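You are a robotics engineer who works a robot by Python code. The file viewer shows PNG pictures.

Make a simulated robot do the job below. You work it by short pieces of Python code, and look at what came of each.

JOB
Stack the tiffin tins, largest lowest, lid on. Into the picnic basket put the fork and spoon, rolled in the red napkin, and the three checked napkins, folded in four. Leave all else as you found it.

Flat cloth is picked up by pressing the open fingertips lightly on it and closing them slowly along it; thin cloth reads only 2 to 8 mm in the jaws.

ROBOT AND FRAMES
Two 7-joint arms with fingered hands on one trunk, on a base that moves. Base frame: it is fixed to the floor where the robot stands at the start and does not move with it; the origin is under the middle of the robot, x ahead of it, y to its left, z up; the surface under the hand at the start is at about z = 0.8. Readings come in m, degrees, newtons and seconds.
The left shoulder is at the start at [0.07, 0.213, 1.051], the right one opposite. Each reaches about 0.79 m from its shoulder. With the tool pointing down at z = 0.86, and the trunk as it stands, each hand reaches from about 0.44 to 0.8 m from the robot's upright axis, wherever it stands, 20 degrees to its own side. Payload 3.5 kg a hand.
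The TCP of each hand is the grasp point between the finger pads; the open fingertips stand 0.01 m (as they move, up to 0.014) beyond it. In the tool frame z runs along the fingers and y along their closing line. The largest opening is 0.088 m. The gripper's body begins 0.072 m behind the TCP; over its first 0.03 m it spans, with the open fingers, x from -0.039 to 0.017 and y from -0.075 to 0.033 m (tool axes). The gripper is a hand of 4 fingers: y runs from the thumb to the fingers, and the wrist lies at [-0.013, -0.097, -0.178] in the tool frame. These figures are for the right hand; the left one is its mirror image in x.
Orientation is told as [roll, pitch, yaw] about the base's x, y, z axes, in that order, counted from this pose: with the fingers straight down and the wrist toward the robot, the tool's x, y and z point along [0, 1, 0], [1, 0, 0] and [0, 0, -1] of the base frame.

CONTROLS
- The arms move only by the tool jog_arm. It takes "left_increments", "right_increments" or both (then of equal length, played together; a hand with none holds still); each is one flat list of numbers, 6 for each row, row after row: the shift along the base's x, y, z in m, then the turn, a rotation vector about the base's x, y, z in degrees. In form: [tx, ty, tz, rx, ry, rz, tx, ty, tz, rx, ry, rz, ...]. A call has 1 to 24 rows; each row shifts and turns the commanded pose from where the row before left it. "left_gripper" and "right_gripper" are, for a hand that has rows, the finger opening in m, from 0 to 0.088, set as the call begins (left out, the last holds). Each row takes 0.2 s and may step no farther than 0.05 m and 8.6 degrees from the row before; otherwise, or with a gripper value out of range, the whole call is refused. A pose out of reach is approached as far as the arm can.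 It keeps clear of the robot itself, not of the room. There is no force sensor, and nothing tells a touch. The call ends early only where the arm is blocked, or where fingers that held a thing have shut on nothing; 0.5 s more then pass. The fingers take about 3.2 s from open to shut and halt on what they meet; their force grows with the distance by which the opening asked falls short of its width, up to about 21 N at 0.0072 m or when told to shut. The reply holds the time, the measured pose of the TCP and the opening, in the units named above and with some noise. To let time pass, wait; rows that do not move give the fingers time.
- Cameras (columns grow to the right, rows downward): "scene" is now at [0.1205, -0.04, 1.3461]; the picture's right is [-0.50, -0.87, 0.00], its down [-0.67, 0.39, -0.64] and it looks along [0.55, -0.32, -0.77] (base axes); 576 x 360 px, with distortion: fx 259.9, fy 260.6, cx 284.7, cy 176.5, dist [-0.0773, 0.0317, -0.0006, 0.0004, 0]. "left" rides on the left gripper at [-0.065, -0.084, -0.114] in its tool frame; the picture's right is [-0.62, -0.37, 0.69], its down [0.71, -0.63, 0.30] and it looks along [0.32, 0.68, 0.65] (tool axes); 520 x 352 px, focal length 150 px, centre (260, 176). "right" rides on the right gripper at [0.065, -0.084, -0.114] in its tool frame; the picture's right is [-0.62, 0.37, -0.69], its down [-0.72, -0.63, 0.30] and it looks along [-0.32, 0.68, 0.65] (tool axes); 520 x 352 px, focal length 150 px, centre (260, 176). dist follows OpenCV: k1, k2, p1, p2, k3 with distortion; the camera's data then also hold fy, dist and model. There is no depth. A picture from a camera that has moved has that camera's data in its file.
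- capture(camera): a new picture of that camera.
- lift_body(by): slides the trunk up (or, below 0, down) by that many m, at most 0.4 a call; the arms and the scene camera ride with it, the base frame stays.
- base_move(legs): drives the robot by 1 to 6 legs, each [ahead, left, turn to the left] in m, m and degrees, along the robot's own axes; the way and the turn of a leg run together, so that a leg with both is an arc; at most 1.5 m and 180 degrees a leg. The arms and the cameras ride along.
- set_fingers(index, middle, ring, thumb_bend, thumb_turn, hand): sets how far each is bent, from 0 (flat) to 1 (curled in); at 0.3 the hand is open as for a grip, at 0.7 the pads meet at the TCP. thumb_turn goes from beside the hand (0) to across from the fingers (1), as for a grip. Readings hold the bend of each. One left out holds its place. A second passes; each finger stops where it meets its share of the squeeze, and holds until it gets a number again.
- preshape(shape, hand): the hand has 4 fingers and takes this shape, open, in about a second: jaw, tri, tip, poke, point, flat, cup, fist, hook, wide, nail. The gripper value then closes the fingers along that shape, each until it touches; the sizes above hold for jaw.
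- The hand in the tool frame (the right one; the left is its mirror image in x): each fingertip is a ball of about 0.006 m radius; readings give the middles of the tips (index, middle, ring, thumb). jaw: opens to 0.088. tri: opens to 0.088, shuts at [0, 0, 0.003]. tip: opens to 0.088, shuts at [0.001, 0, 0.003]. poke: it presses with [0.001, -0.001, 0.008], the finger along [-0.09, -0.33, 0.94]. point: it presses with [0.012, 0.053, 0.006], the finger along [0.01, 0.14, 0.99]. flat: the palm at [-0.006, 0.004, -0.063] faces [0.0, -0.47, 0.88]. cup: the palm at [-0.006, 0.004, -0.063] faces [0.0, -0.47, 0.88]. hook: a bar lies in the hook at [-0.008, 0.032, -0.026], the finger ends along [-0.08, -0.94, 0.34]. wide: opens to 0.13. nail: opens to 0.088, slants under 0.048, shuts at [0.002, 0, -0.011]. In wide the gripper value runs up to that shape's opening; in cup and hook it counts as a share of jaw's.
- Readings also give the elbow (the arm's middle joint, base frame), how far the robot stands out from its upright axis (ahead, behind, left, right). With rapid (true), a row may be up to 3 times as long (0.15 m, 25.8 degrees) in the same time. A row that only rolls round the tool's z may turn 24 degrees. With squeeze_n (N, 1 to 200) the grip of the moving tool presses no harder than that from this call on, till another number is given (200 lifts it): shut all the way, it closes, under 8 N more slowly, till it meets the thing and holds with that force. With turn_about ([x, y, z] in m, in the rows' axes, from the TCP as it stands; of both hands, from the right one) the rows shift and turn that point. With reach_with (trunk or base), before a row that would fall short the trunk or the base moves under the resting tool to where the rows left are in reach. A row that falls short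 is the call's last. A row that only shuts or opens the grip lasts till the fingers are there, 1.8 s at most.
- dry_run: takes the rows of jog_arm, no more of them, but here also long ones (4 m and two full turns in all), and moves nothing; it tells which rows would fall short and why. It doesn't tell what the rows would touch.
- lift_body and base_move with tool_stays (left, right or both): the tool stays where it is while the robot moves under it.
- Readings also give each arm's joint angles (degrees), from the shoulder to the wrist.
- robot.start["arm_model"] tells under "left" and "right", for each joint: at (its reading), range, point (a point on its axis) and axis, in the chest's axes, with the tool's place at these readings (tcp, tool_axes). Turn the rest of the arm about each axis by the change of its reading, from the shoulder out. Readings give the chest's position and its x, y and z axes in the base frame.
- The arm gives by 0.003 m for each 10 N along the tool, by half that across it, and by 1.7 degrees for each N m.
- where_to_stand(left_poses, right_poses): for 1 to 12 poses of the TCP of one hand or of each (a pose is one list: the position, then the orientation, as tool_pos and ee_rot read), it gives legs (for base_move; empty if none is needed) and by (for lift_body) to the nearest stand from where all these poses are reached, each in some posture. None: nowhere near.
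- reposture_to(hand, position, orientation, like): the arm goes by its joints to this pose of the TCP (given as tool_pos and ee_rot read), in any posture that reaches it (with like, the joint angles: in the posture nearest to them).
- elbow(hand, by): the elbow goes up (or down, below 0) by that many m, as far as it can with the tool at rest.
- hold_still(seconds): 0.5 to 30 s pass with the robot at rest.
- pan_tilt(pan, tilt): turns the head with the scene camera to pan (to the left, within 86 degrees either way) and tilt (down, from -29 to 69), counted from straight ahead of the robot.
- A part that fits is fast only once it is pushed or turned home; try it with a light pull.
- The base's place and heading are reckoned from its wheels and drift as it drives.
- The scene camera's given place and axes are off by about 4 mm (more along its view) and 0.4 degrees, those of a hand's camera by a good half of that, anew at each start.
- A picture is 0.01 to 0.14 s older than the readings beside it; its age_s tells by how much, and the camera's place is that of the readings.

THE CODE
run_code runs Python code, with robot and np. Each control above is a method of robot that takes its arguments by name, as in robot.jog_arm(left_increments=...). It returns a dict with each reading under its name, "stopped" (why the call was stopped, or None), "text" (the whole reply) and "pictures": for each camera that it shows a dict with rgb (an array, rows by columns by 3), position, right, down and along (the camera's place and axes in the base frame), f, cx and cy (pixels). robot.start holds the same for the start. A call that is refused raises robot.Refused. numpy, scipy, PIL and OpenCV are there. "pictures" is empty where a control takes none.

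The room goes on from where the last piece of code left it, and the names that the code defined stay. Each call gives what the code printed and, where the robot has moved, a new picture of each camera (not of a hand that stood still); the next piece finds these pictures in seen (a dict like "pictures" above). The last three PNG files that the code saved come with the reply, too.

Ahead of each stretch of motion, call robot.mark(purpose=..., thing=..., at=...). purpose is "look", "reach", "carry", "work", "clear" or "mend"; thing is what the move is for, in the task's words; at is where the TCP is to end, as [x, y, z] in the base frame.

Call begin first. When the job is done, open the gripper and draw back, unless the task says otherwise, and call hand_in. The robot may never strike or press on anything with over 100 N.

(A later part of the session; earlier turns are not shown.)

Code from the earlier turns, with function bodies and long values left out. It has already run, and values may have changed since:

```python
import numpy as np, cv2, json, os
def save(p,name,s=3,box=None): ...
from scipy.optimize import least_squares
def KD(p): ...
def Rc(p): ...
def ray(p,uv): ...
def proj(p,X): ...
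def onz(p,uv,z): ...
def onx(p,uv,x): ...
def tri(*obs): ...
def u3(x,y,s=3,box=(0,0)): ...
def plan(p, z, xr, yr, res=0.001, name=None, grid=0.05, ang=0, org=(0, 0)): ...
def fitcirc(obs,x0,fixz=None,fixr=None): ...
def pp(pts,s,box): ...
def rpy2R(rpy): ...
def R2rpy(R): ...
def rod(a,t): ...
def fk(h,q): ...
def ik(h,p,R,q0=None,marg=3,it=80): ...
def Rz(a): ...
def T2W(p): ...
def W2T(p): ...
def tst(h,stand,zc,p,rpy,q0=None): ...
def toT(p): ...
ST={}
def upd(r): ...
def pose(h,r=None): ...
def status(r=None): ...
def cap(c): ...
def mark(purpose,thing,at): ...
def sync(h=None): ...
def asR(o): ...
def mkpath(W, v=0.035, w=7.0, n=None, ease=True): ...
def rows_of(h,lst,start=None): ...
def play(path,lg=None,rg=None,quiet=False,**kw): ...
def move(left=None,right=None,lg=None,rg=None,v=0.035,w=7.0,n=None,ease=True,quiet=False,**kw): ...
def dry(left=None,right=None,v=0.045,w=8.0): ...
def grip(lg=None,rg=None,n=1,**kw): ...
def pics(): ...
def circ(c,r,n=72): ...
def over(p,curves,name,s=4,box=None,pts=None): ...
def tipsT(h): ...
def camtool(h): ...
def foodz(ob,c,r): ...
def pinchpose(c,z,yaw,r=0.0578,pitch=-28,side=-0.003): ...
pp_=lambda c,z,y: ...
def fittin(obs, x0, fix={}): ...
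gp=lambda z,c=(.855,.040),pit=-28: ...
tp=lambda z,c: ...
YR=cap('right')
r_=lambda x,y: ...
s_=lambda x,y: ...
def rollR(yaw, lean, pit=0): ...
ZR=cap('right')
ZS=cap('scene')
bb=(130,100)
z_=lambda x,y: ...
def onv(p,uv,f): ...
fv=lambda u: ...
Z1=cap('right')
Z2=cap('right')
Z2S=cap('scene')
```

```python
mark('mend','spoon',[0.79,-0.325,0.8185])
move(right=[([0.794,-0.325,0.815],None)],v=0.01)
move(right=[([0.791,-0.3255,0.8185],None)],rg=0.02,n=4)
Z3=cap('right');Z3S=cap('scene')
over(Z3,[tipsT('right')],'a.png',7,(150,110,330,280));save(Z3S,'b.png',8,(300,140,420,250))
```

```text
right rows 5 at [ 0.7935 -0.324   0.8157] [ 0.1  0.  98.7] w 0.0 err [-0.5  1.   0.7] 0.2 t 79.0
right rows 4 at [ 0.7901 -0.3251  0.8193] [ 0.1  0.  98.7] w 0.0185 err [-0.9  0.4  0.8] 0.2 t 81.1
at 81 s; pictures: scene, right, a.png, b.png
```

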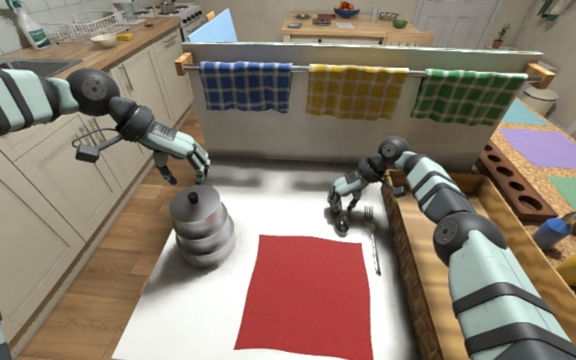

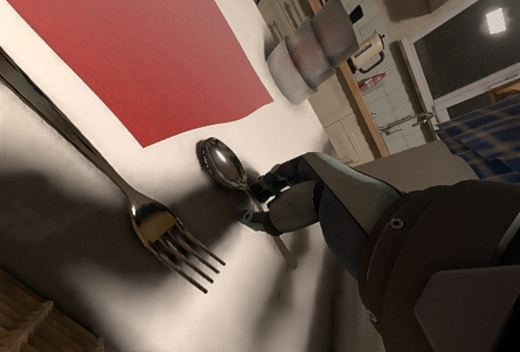

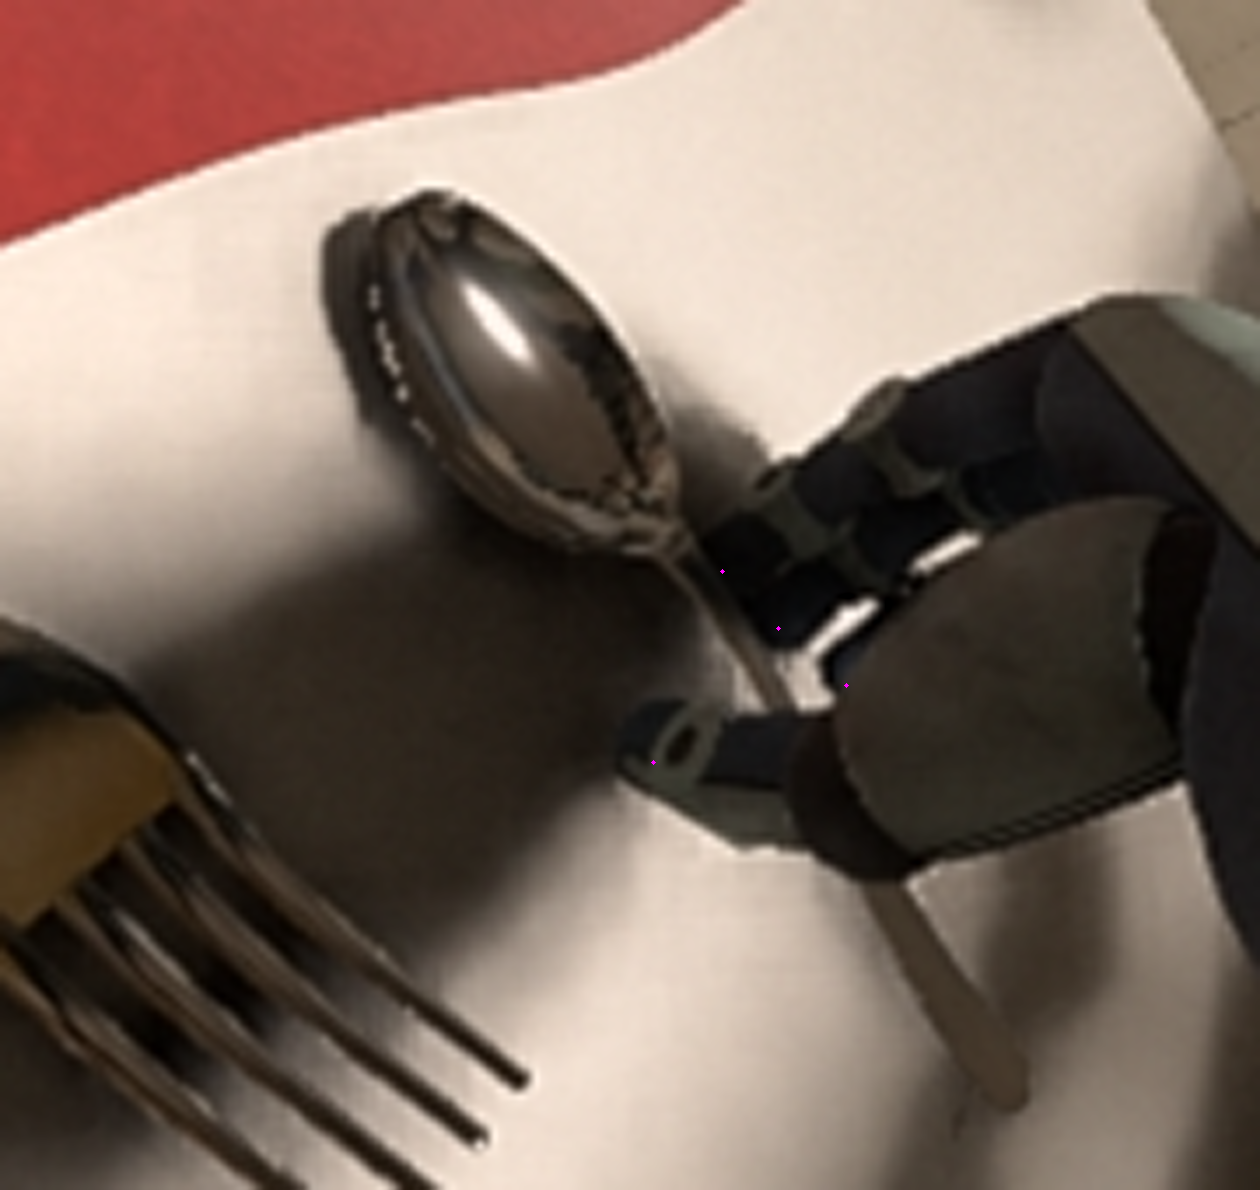

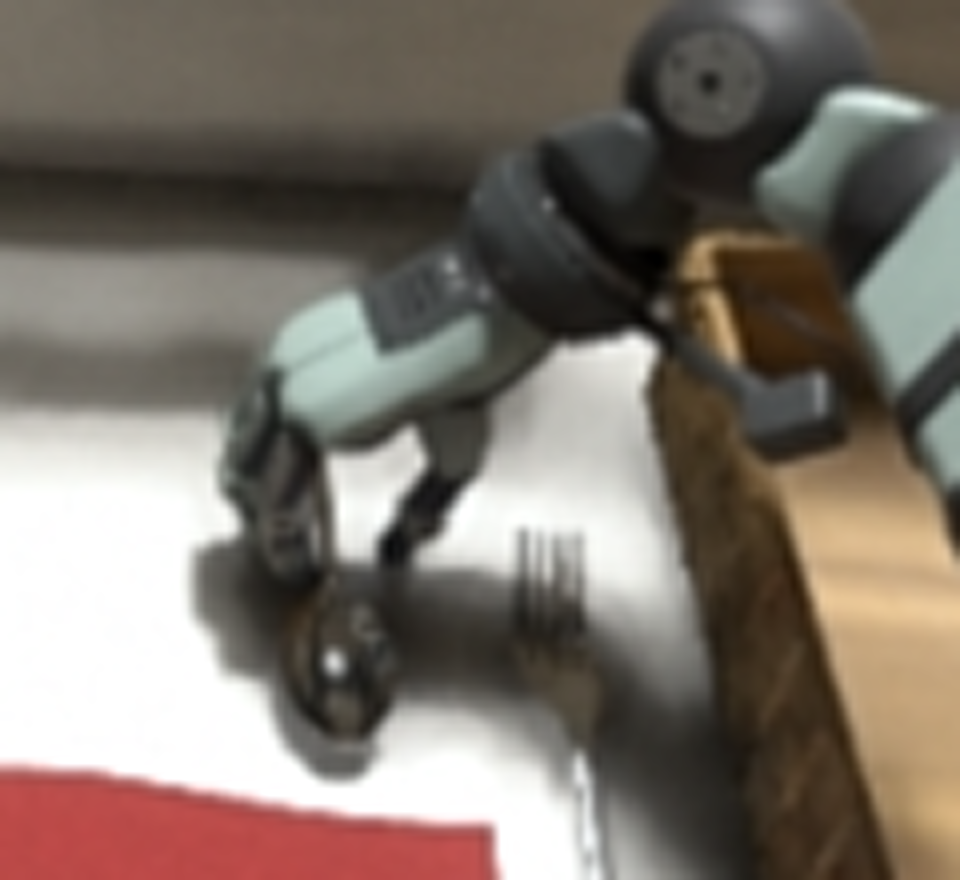

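```python
z_=lambda x,y:np.array(u3(x,y,7,(150,110)))+[-0.8,1.2]; s_=lambda x,y:u3(x,y,8,(300,140))
print('tip',tri((Z3,z_(415,195)),(Z3S,s_(347,735))),'neck',tri((Z3,z_(672,548)),(Z3S,s_(326,580))))
for z in(.813,.816,.819):print(z,onz(Z3,z_(672,548),z),onz(Z3,z_(785,705),z-.002))
print('end',onz(Z3,z_(1010,1105),.803));print(tipsT('right'))
```

```text
tip (array([ 0.7134, -0.3185,  0.8184]), [0.0004, 0.0004]) neck (array([ 0.7757, -0.3168,  0.817 ]), [0.0019, 0.0019])
0.813 [ 0.7752 -0.3151  0.813 ] [ 0.8079 -0.314   0.811 ]
0.816 [ 0.7743 -0.3176  0.816 ] [ 0.8062 -0.3165  0.814 ]
0.819 [ 0.7733 -0.3201  0.819 ] [ 0.8045 -0.319   0.817 ]
end [ 0.8966 -0.3208  0.803 ]
[[ 0.7829 -0.3098  0.8155]
 [ 0.7961 -0.3079  0.8161]
 [ 0.8109 -0.3058  0.819 ]
 [ 0.7923 -0.342   0.817 ]]
at 81 s; pictures: none, as the robot has not moved
```

```python
move(right=[([0.789,-0.3185,0.818],[0,0,90])],n=2)
grip(rg=0.0,squeeze_n=8);print(ST['right_fingertips'])
mark('carry','spoon',[0.623,-0.213,0.82])
move(right=[([0.788,-0.3185,0.848],None)],v=0.009);print(ST['right_fingertips'])
Z2=cap('right');Z2S=cap('scene')
save(Z2,'a.png',6,(150,110,330,280));save(Z2S,'b.png',8,(300,140,420,250))
```

```text
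right rows 2 at [ 0.7884 -0.3179  0.8189] [-0.1  0.2 89.8] w 0.0185 err [-0.6  0.6  0.9] 0.3 t 81.8
right rows 1 at [ 0.7883 -0.3181  0.8186] [-0.   0.2 89.9] w 0.0 err [-0.7  0.4  0.6] 0.2 t 83.3
[[0.0051, 0.0006, 0.0027], [-0.0093, 0.0031, 0.0018], [-0.0228, 0.0009, 0.0013], [-0.0004, -0.0067, 0.002]]
right rows 5 at [ 0.7869 -0.3185  0.8494] [-0.   0.2 89.9] w 0.0 err [-1.1  0.   1.4] 0.2 t 84.8
[[0.005, 0.0021, 0.0028], [-0.0093, 0.0031, 0.0018], [-0.0228, 0.0009, 0.0013], [-0.0001, -0.0068, 0.0019]]
at 85 s; pictures: scene, right, a.png, b.png
```

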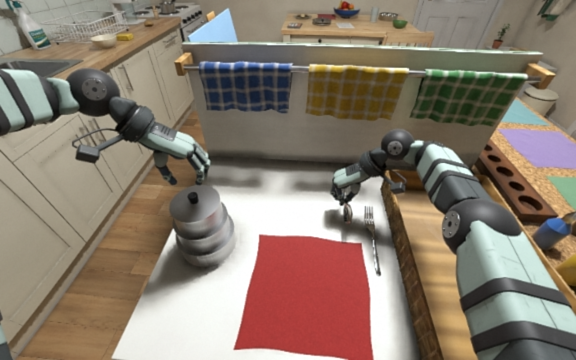

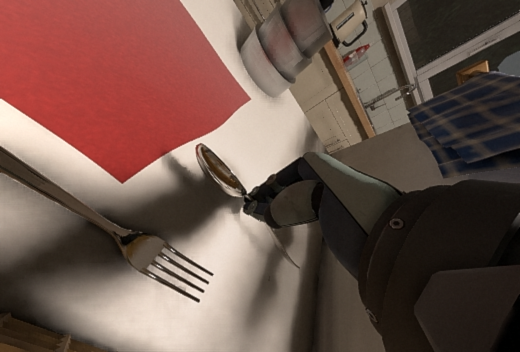

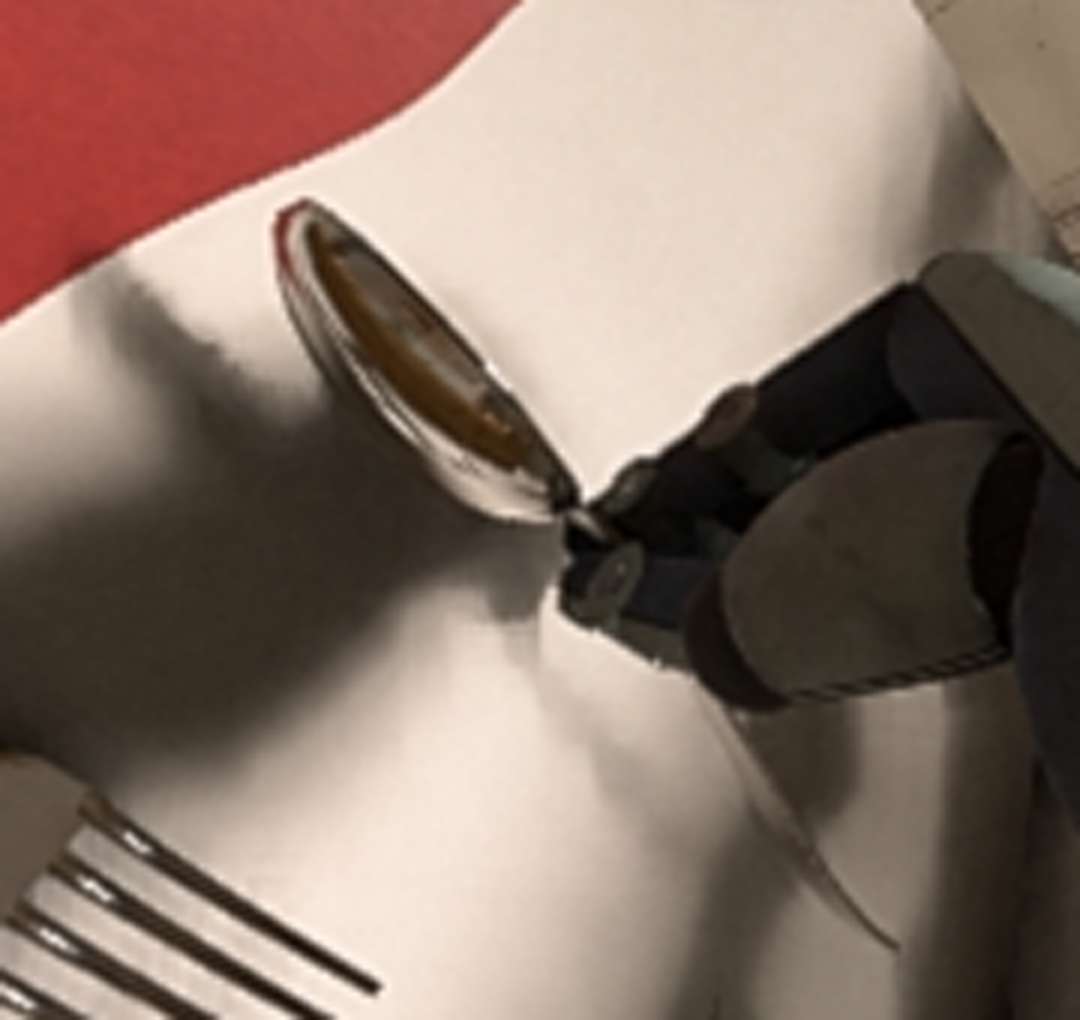

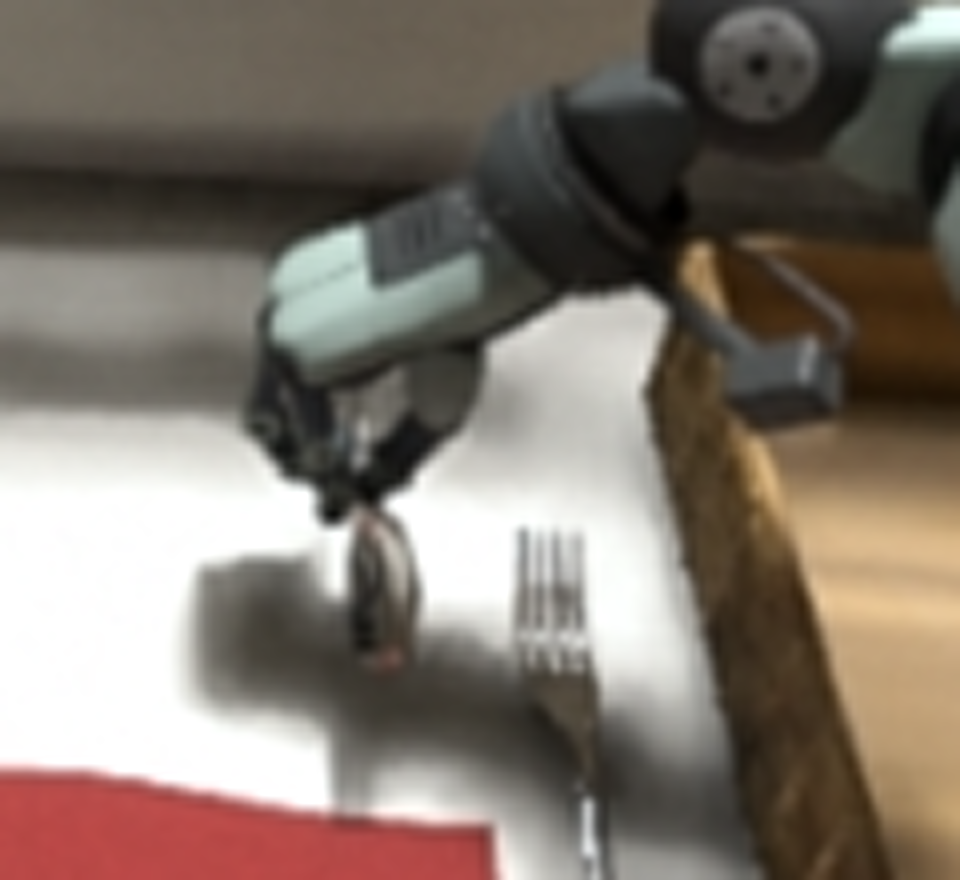

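```python
move(right=[([0.73,-0.28,0.858],[0,0,58]),([0.655,-0.228,0.853],[0,0,15]),([0.625,-0.213,0.84],[0,0,-3])],v=0.025,w=5.5)
Z2=cap('right');Z2S=cap('scene')
save(Z2,'a.png',3);plan(Z2S,0.84,(0.5,0.8),(-0.42,-0.05),0.0004,'b.png');status()
```

```text
right rows 18 at [ 0.6241 -0.2125  0.841 ] [ 0.   0.  -3.1] w 0.0 err [-0.9  0.5  1. ] 0.1 t 91.0
t 91.0 stopped None base [ 0.1766 -0.2137] 0.2 zc 1.0498
  left [0.6548 0.0173 1.0193] [  0.   -0.1 -80.2] w 0.036 jaw q [151.6, 13.2, -21.5, 86.6, -67.6, -51.7, -46.3] elb [0.41 0.08 1.29]
  right [ 0.6241 -0.2125  0.841 ] [ 0.   0.  -3.1] w 0.0 jaw q [135.2, -7.2, 51.7, 117.5, 52.6, 8.8, 31.2] elb [ 0.46 -0.37  1.24]
at 91 s; pictures: scene, right, a.png, b.png
```

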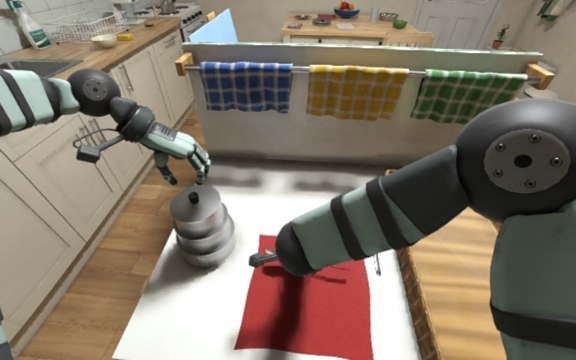

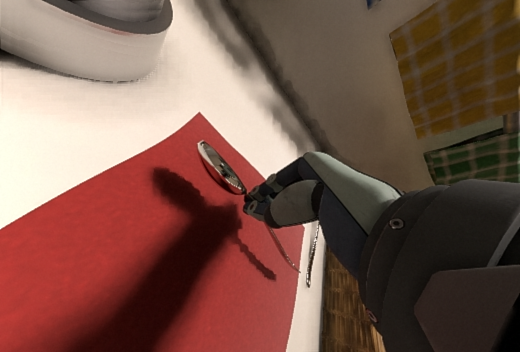

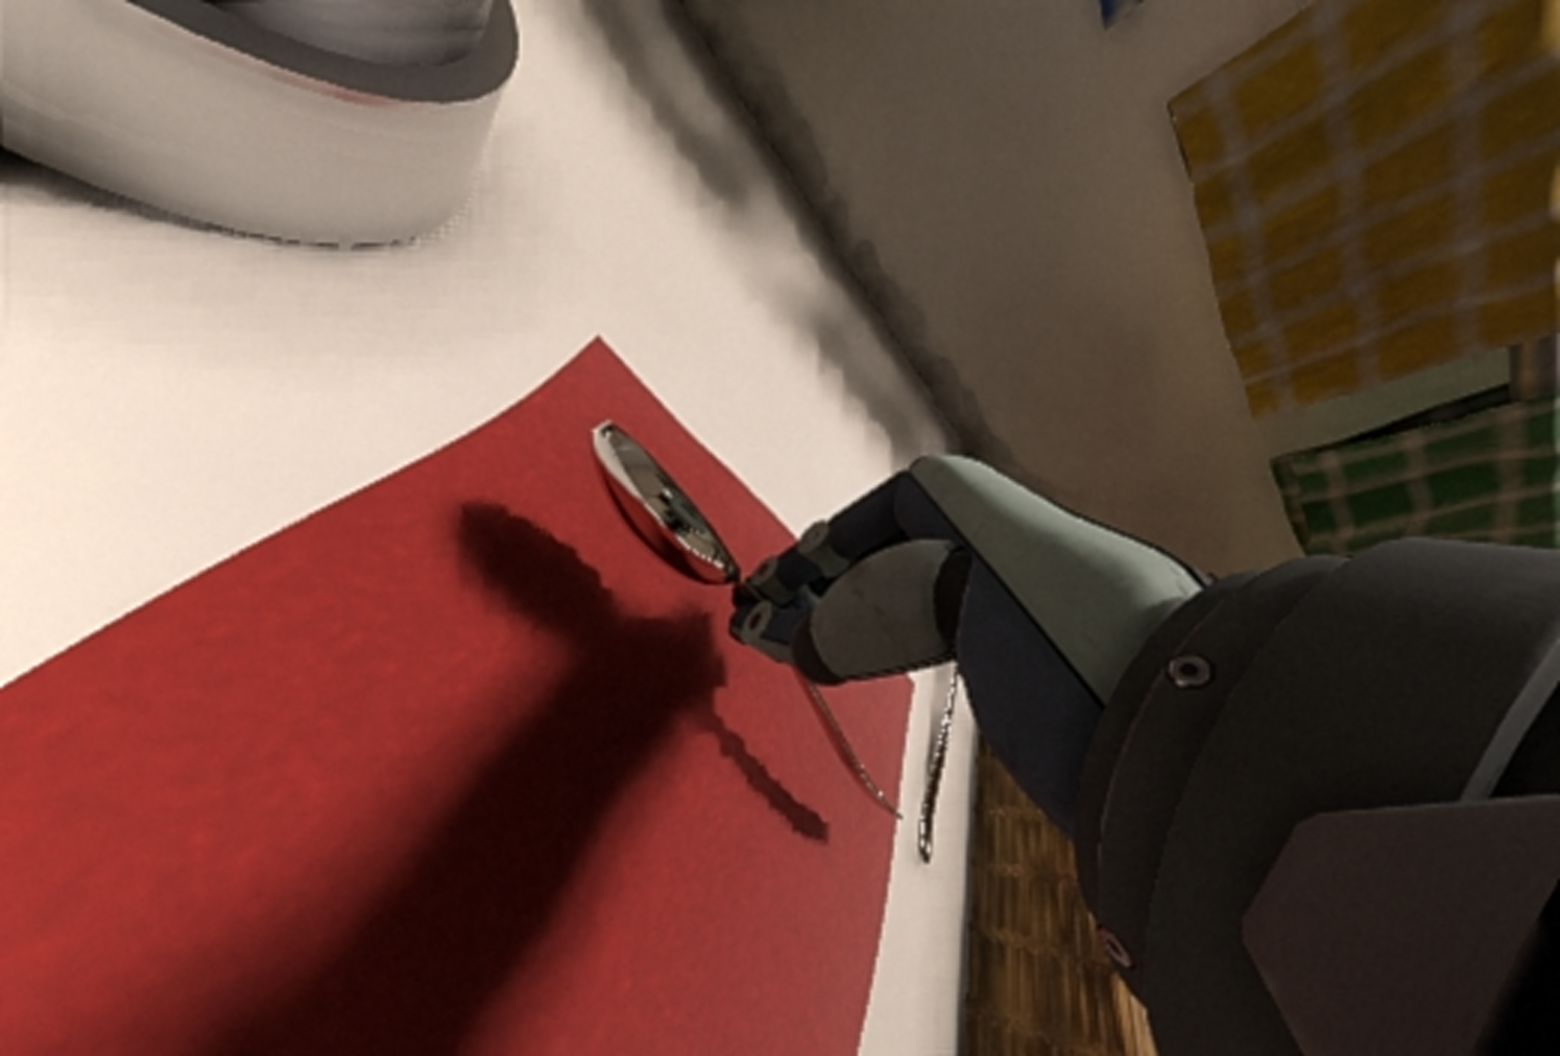

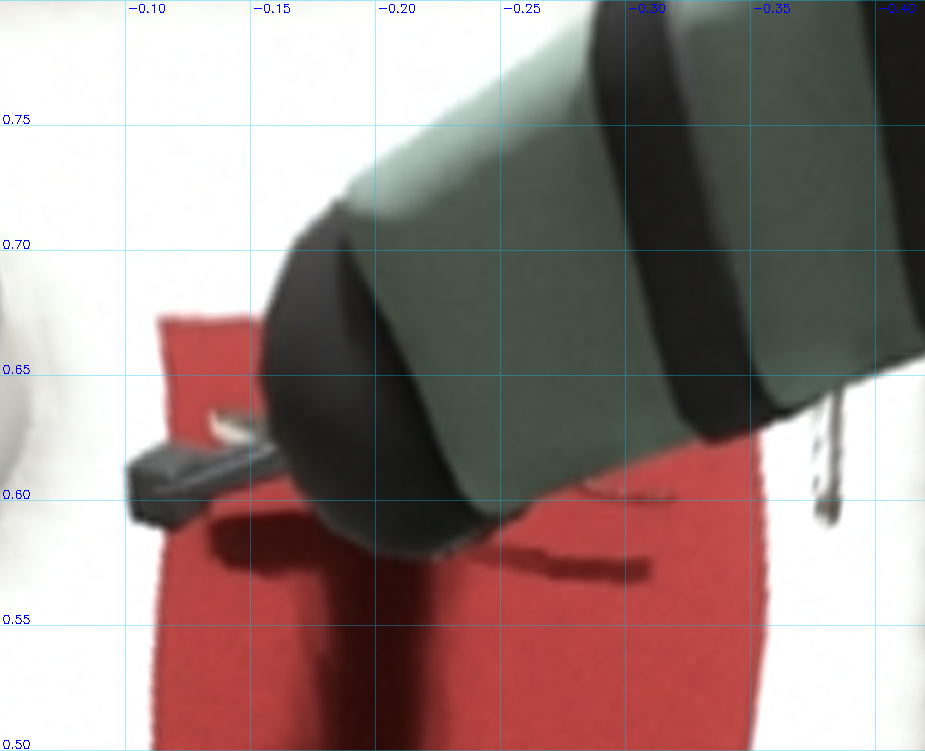

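```python
move(right=[([0.628,-0.217,0.8175],[0,0,3])],v=0.008,w=3)
mark('clear','spoon',[0.628,-0.217,0.85])
grip(rg=0.022,squeeze_n=8)
move(right=[([0.628,-0.217,0.848],None)],v=0.015)
mark('reach','fork',[0.703,-0.395,0.818])
move(right=[([0.665,-0.30,0.89],[0,0,48]),([0.70,-0.385,0.87],[0,0,86]),([0.703,-0.3945,0.845],[0,0,90])],v=0.035,w=8)
F1=cap('right');F1S=cap('scene')
over(F1,[tipsT('right'),[[.6104,-.3951,.8014],[.7238,-.3948,.8073]]],'a.png',5,(80,60,360,310));plan(F1S,0.808,(0.5,0.85),(-0.47,-0.05),0.0004,'b.png');status()
```

```text
right rows 4 at [ 0.6269 -0.2172  0.818 ] [0.1 0.2 3.1] w 0.0 err [-1.1 -0.2  0.5] 0.2 t 92.2
right rows 1 at [ 0.6266 -0.2173  0.8181] [0.2 0.2 3.1] w 0.0227 err [-1.4 -0.3  0.6] 0.3 t 93.8
right rows 4 at [ 0.6269 -0.2168  0.8483] [0.1 0.3 3.1] w 0.0224 err [-1.1  0.2  0.3] 0.3 t 95.0
right rows 13 at [ 0.7021 -0.3956  0.8461] [ 0.1  0.2 90. ] w 0.0224 err [-0.9 -1.1  1.1] 0.2 t 98.3
t 98.3 stopped None base [ 0.1765 -0.2137] 0.2 zc 1.0499
  left [0.6548 0.0163 1.0197] [  0.1  -0.1 -80.2] w 0.036 jaw q [151.7, 13.1, -21.6, 86.7, -67.6, -51.7, -46.4] elb [0.41 0.08 1.29]
  right [ 0.7021 -0.3956  0.8461] [ 0.1  0.2 90. ] w 0.0224 jaw q [125.7, 31.4, 25.5, 86.0, 3.3, -49.2, -100.2] elb [ 0.47 -0.57  1.18]
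at 98 s; pictures: scene, right, a.png, b.png
```

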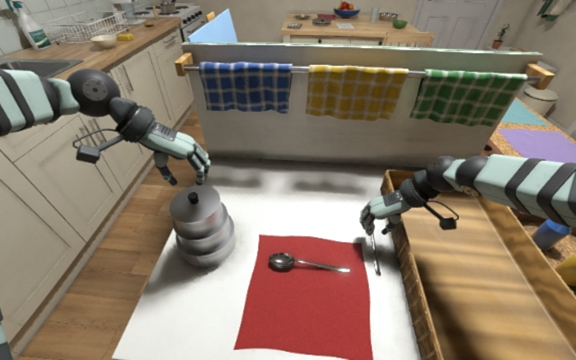

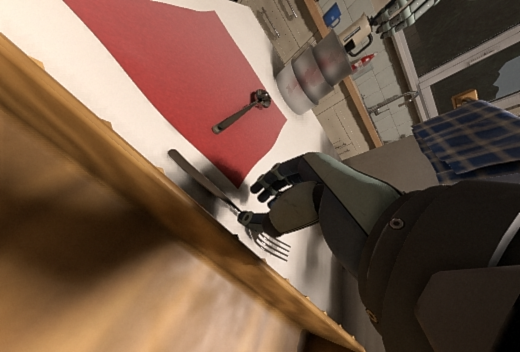

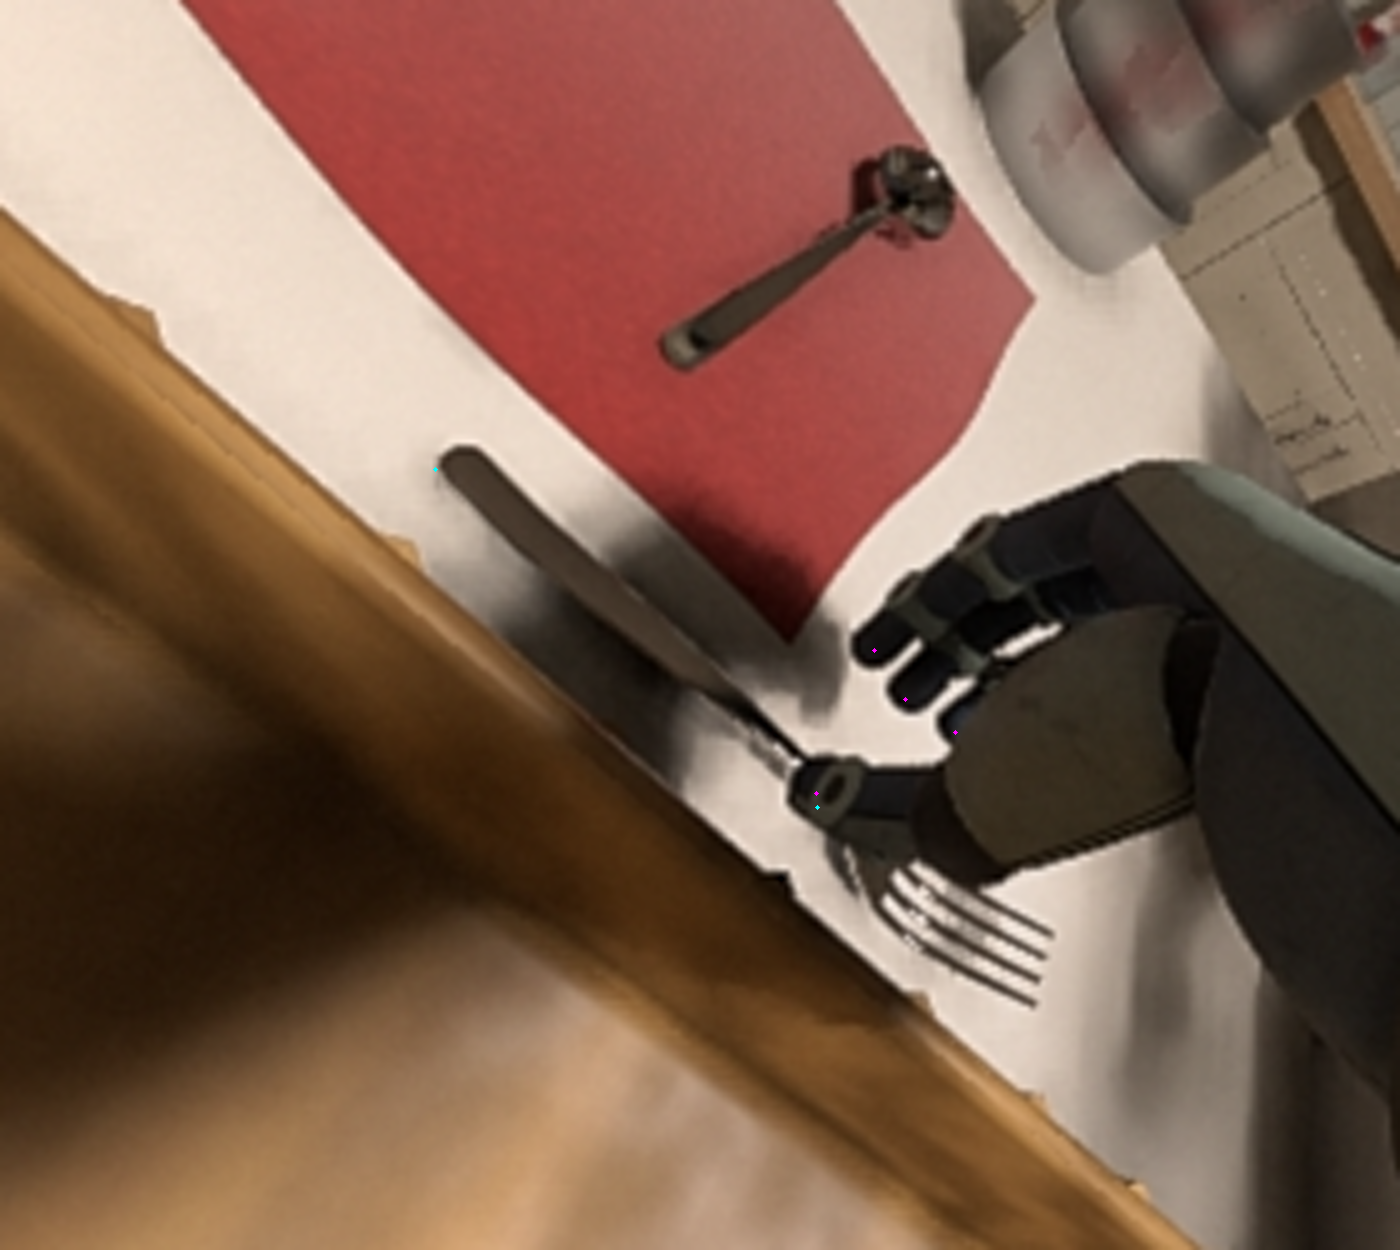

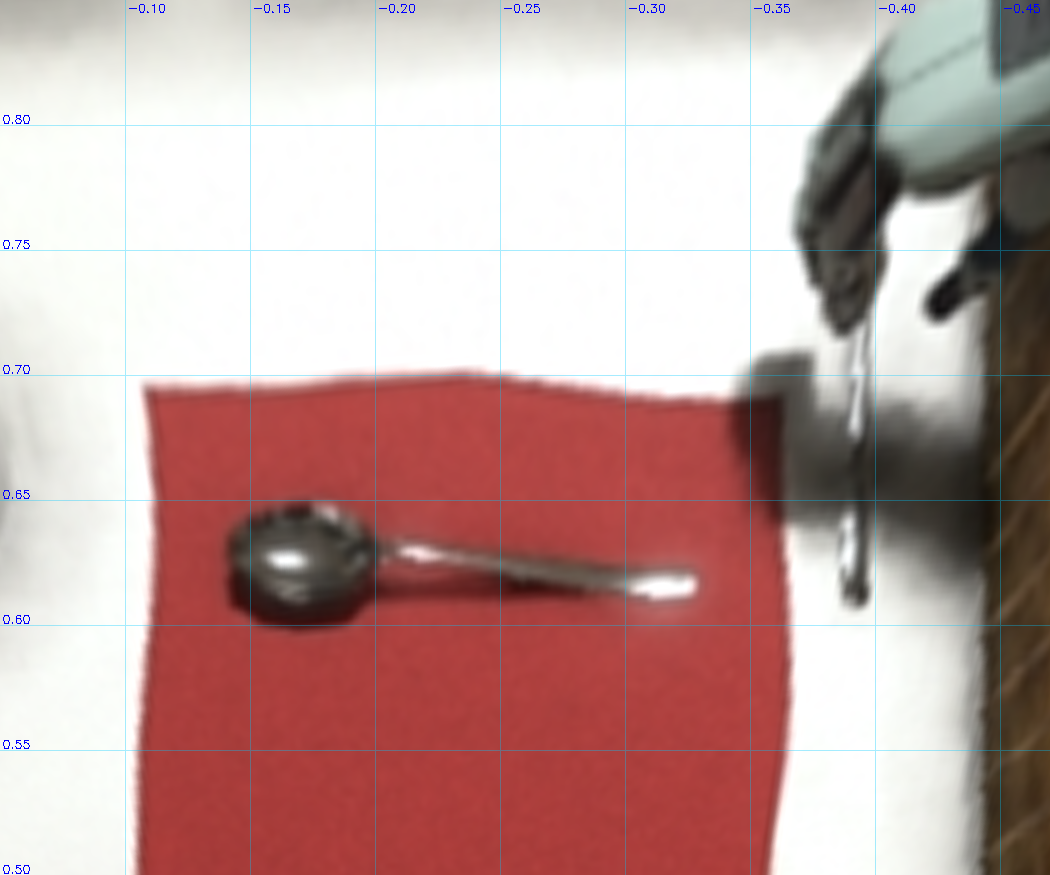

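```python
z_=lambda x,y:np.array(u3(x,y,5,(80,60)))+[-0.5,0.8]
for a in((455,460),(570,575),(690,672),(750,722),(800,770)): print(onv(F1,z_(*a),lambda u:-0.3945))
print('end',tri((F1,z_(447,453)),(YR,r_(205,828))),'tine',tri((F1,z_(1052,937)),(ZR,np.array(u3(465,942,6,(130,100)))+[-.8,1.2])),'nap',onz(F1,z_(792,645),.801),tri((F1,z_(792,645)),(YR,r_(505,552))))
save(F1S,'a.png',10,(345,165,445,285))
```

```text
[ 0.6122 -0.3945  0.8068]
[ 0.6437 -0.3945  0.8045]
[ 0.6766 -0.3945  0.8097]
[ 0.6946 -0.3945  0.8119]
[ 0.7122 -0.3945  0.8117]
end (array([ 0.6093, -0.3946,  0.8033]), [0.0018, 0.0018]) tine (array([ 0.8013, -0.3835,  0.8217]), [0.0005, 0.0005]) nap [ 0.6964 -0.3629  0.801 ] (array([ 0.6923, -0.3691,  0.8074]), [0.0019, 0.0019])
at 98 s; pictures: a.png
```

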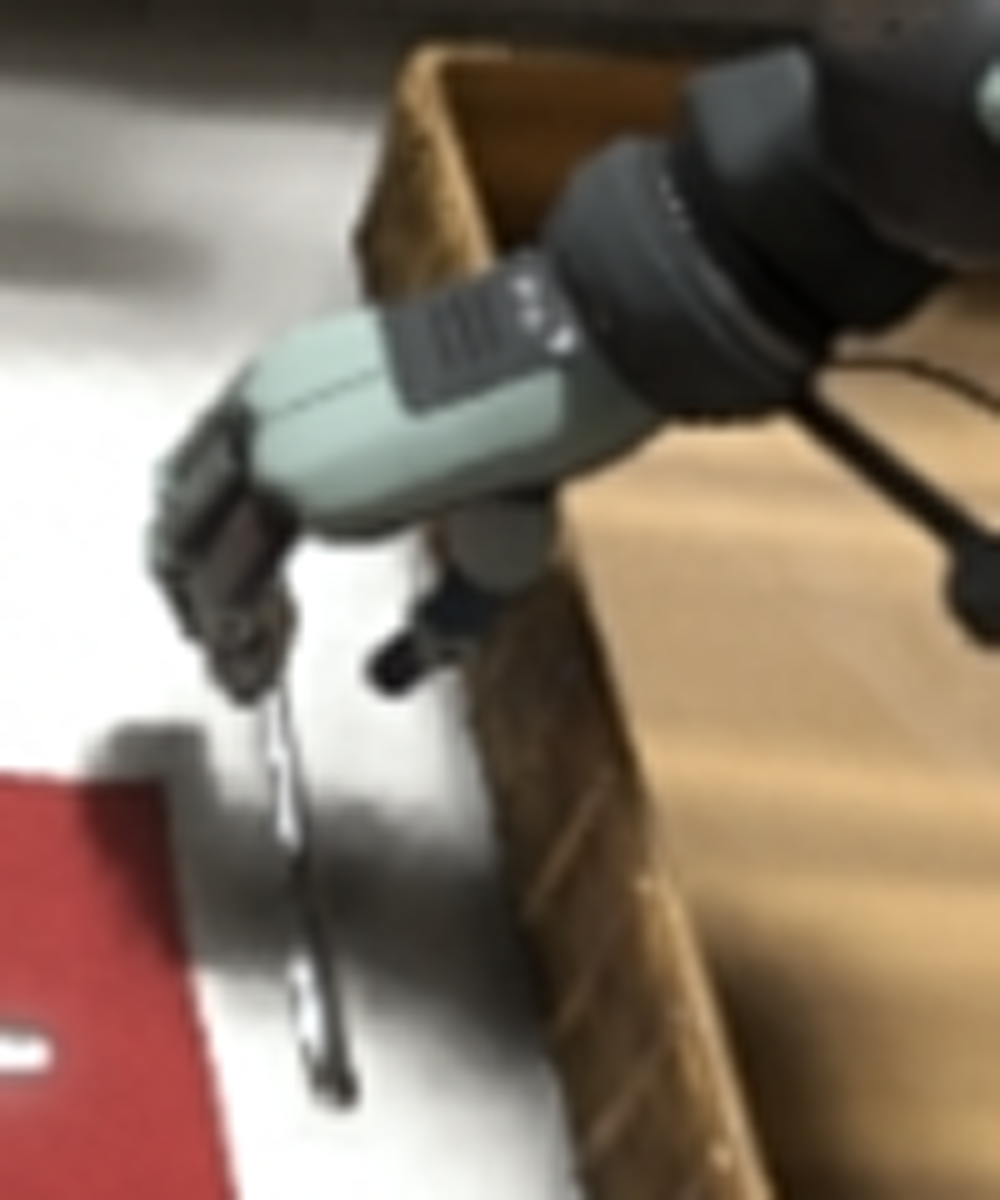

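```python
move(right=[([0.698,-0.3935,0.825],[0,8,90]),([0.698,-0.3935,0.812],[0,8,90])],rg=0.017,v=0.011)
grip(rg=0.0,squeeze_n=8);print(ST['right_fingertips'])
mark('carry','fork',[0.622,-0.232,0.828])
move(right=[([0.698,-0.3915,0.845],[0,5,90])],v=0.009);print(ST['right_fingertips'])
F2=cap('right');F2S=cap('scene')
save(F2,'a.png',5,(110,90,360,300));save(F2S,'b.png',9,(335,165,445,285))
```

```text
right rows 5 at [ 0.6971 -0.3942  0.8138] [ 0.1  7.9 89.9] w 0.0182 err [-0.9 -0.7  1.8] 0.2 t 99.9
right rows 1 at [ 0.6971 -0.3943  0.8129] [ 0.1  7.9 89.9] w 0.0032 err [-0.9 -0.8  0.9] 0.2 t 101.5
[[0.006, 0.008, 0.0034], [-0.0091, 0.0059, 0.0028], [-0.0238, 0.0037, -0.0006], [0.0012, -0.0083, 0.0026]]
right rows 5 at [ 0.6973 -0.3919  0.846 ] [ 0.1  5.  90. ] w 0.0024 err [-0.7 -0.4  1. ] 0.1 t 103.0
[[0.0048, 0.0068, 0.0018], [-0.0092, 0.0037, 0.0022], [-0.0231, 0.0028, -0.0003], [0.0001, -0.0024, 0.0002]]
at 103 s; pictures: scene, right, a.png, b.png
```

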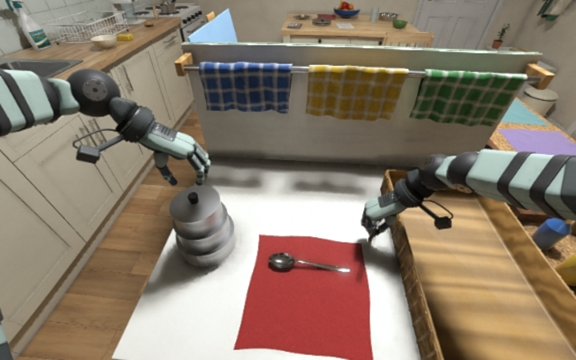

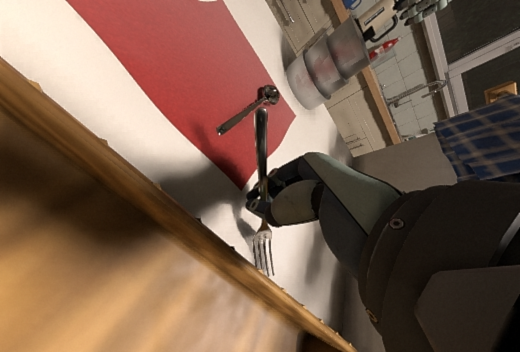

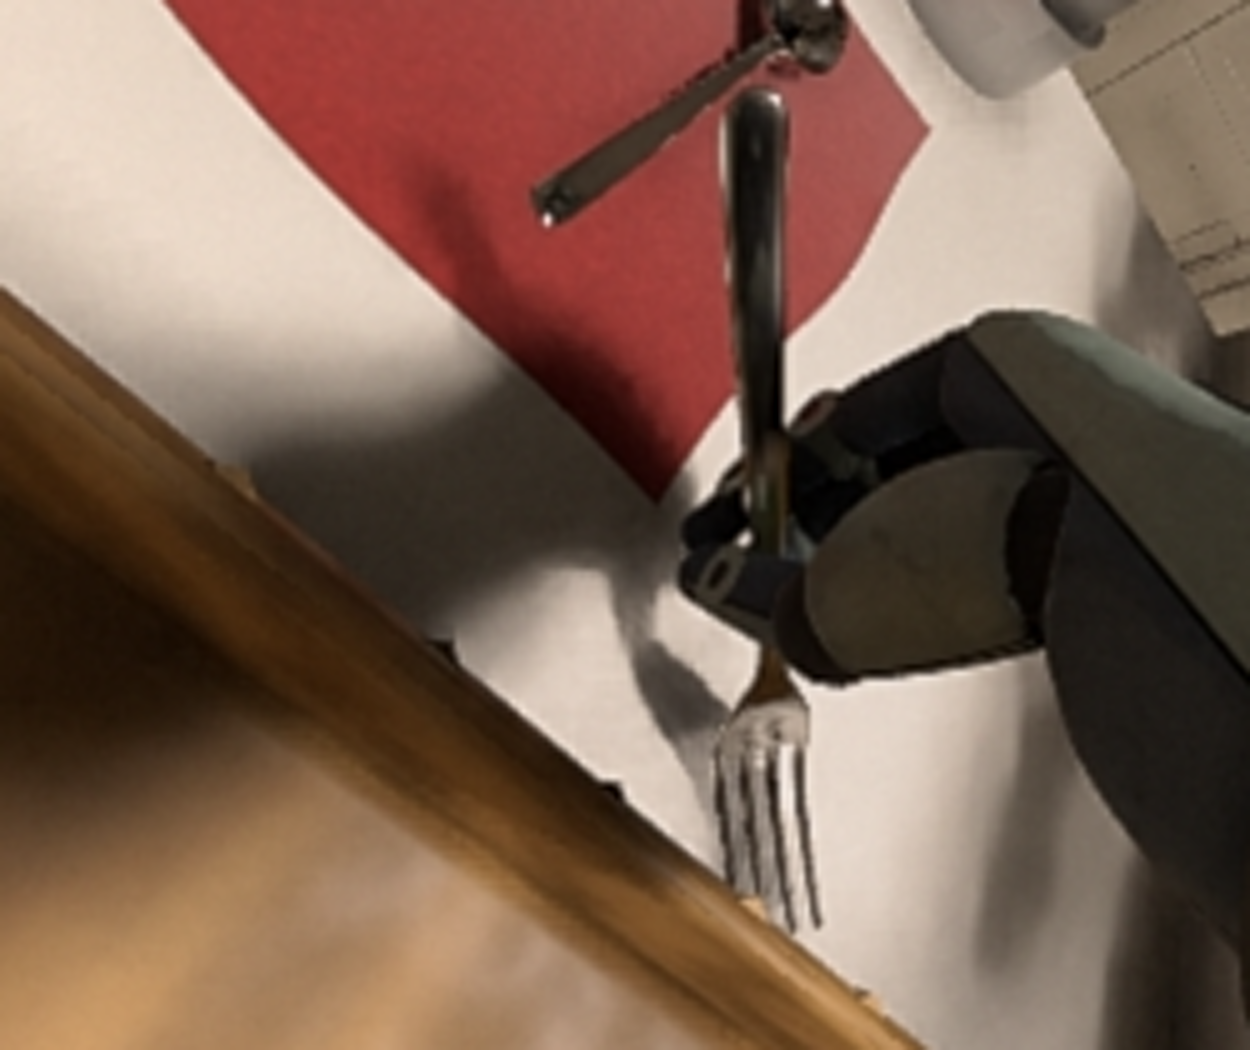

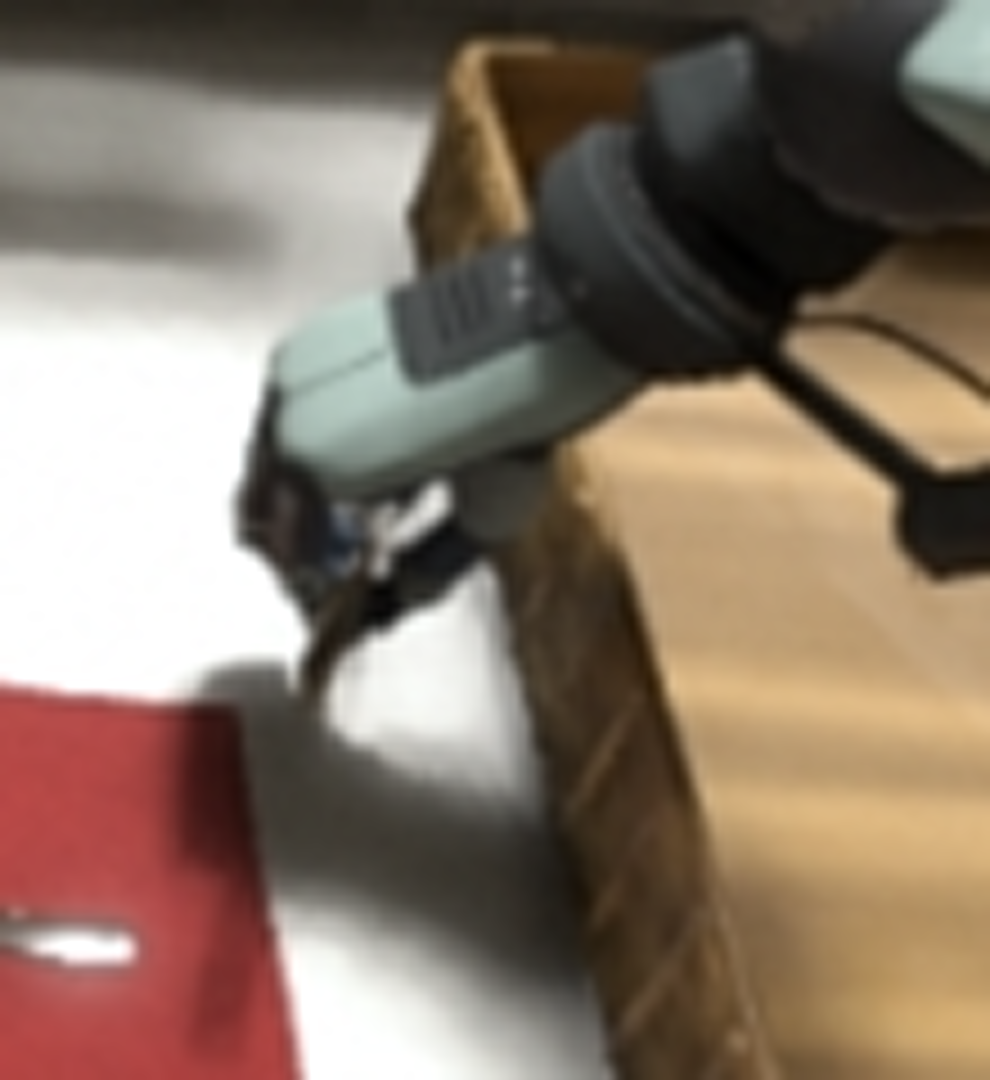

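```python
mark('mend','fork',[0.712,-0.392,0.813])
move(right=[([0.698,-0.3905,0.812],[0,8,90])],v=0.009)
grip(rg=0.02)
F3=cap('right');F3S=cap('scene')
over(F3,[tipsT('right')],'a.png',5,(110,90,360,300));save(F3S,'b.png',9,(335,165,445,285))
```

```text
right rows 5 at [ 0.6971 -0.3916  0.8132] [ 0.1  7.9 89.9] w 0.0 err [-0.9 -1.1  1.2] 0.2 t 104.6
right rows 1 at [ 0.6971 -0.3916  0.8137] [ 0.   7.8 89.9] w 0.0203 err [-0.9 -1.1  1.7] 0.2 t 105.6
at 106 s; pictures: scene, right, a.png, b.png
```

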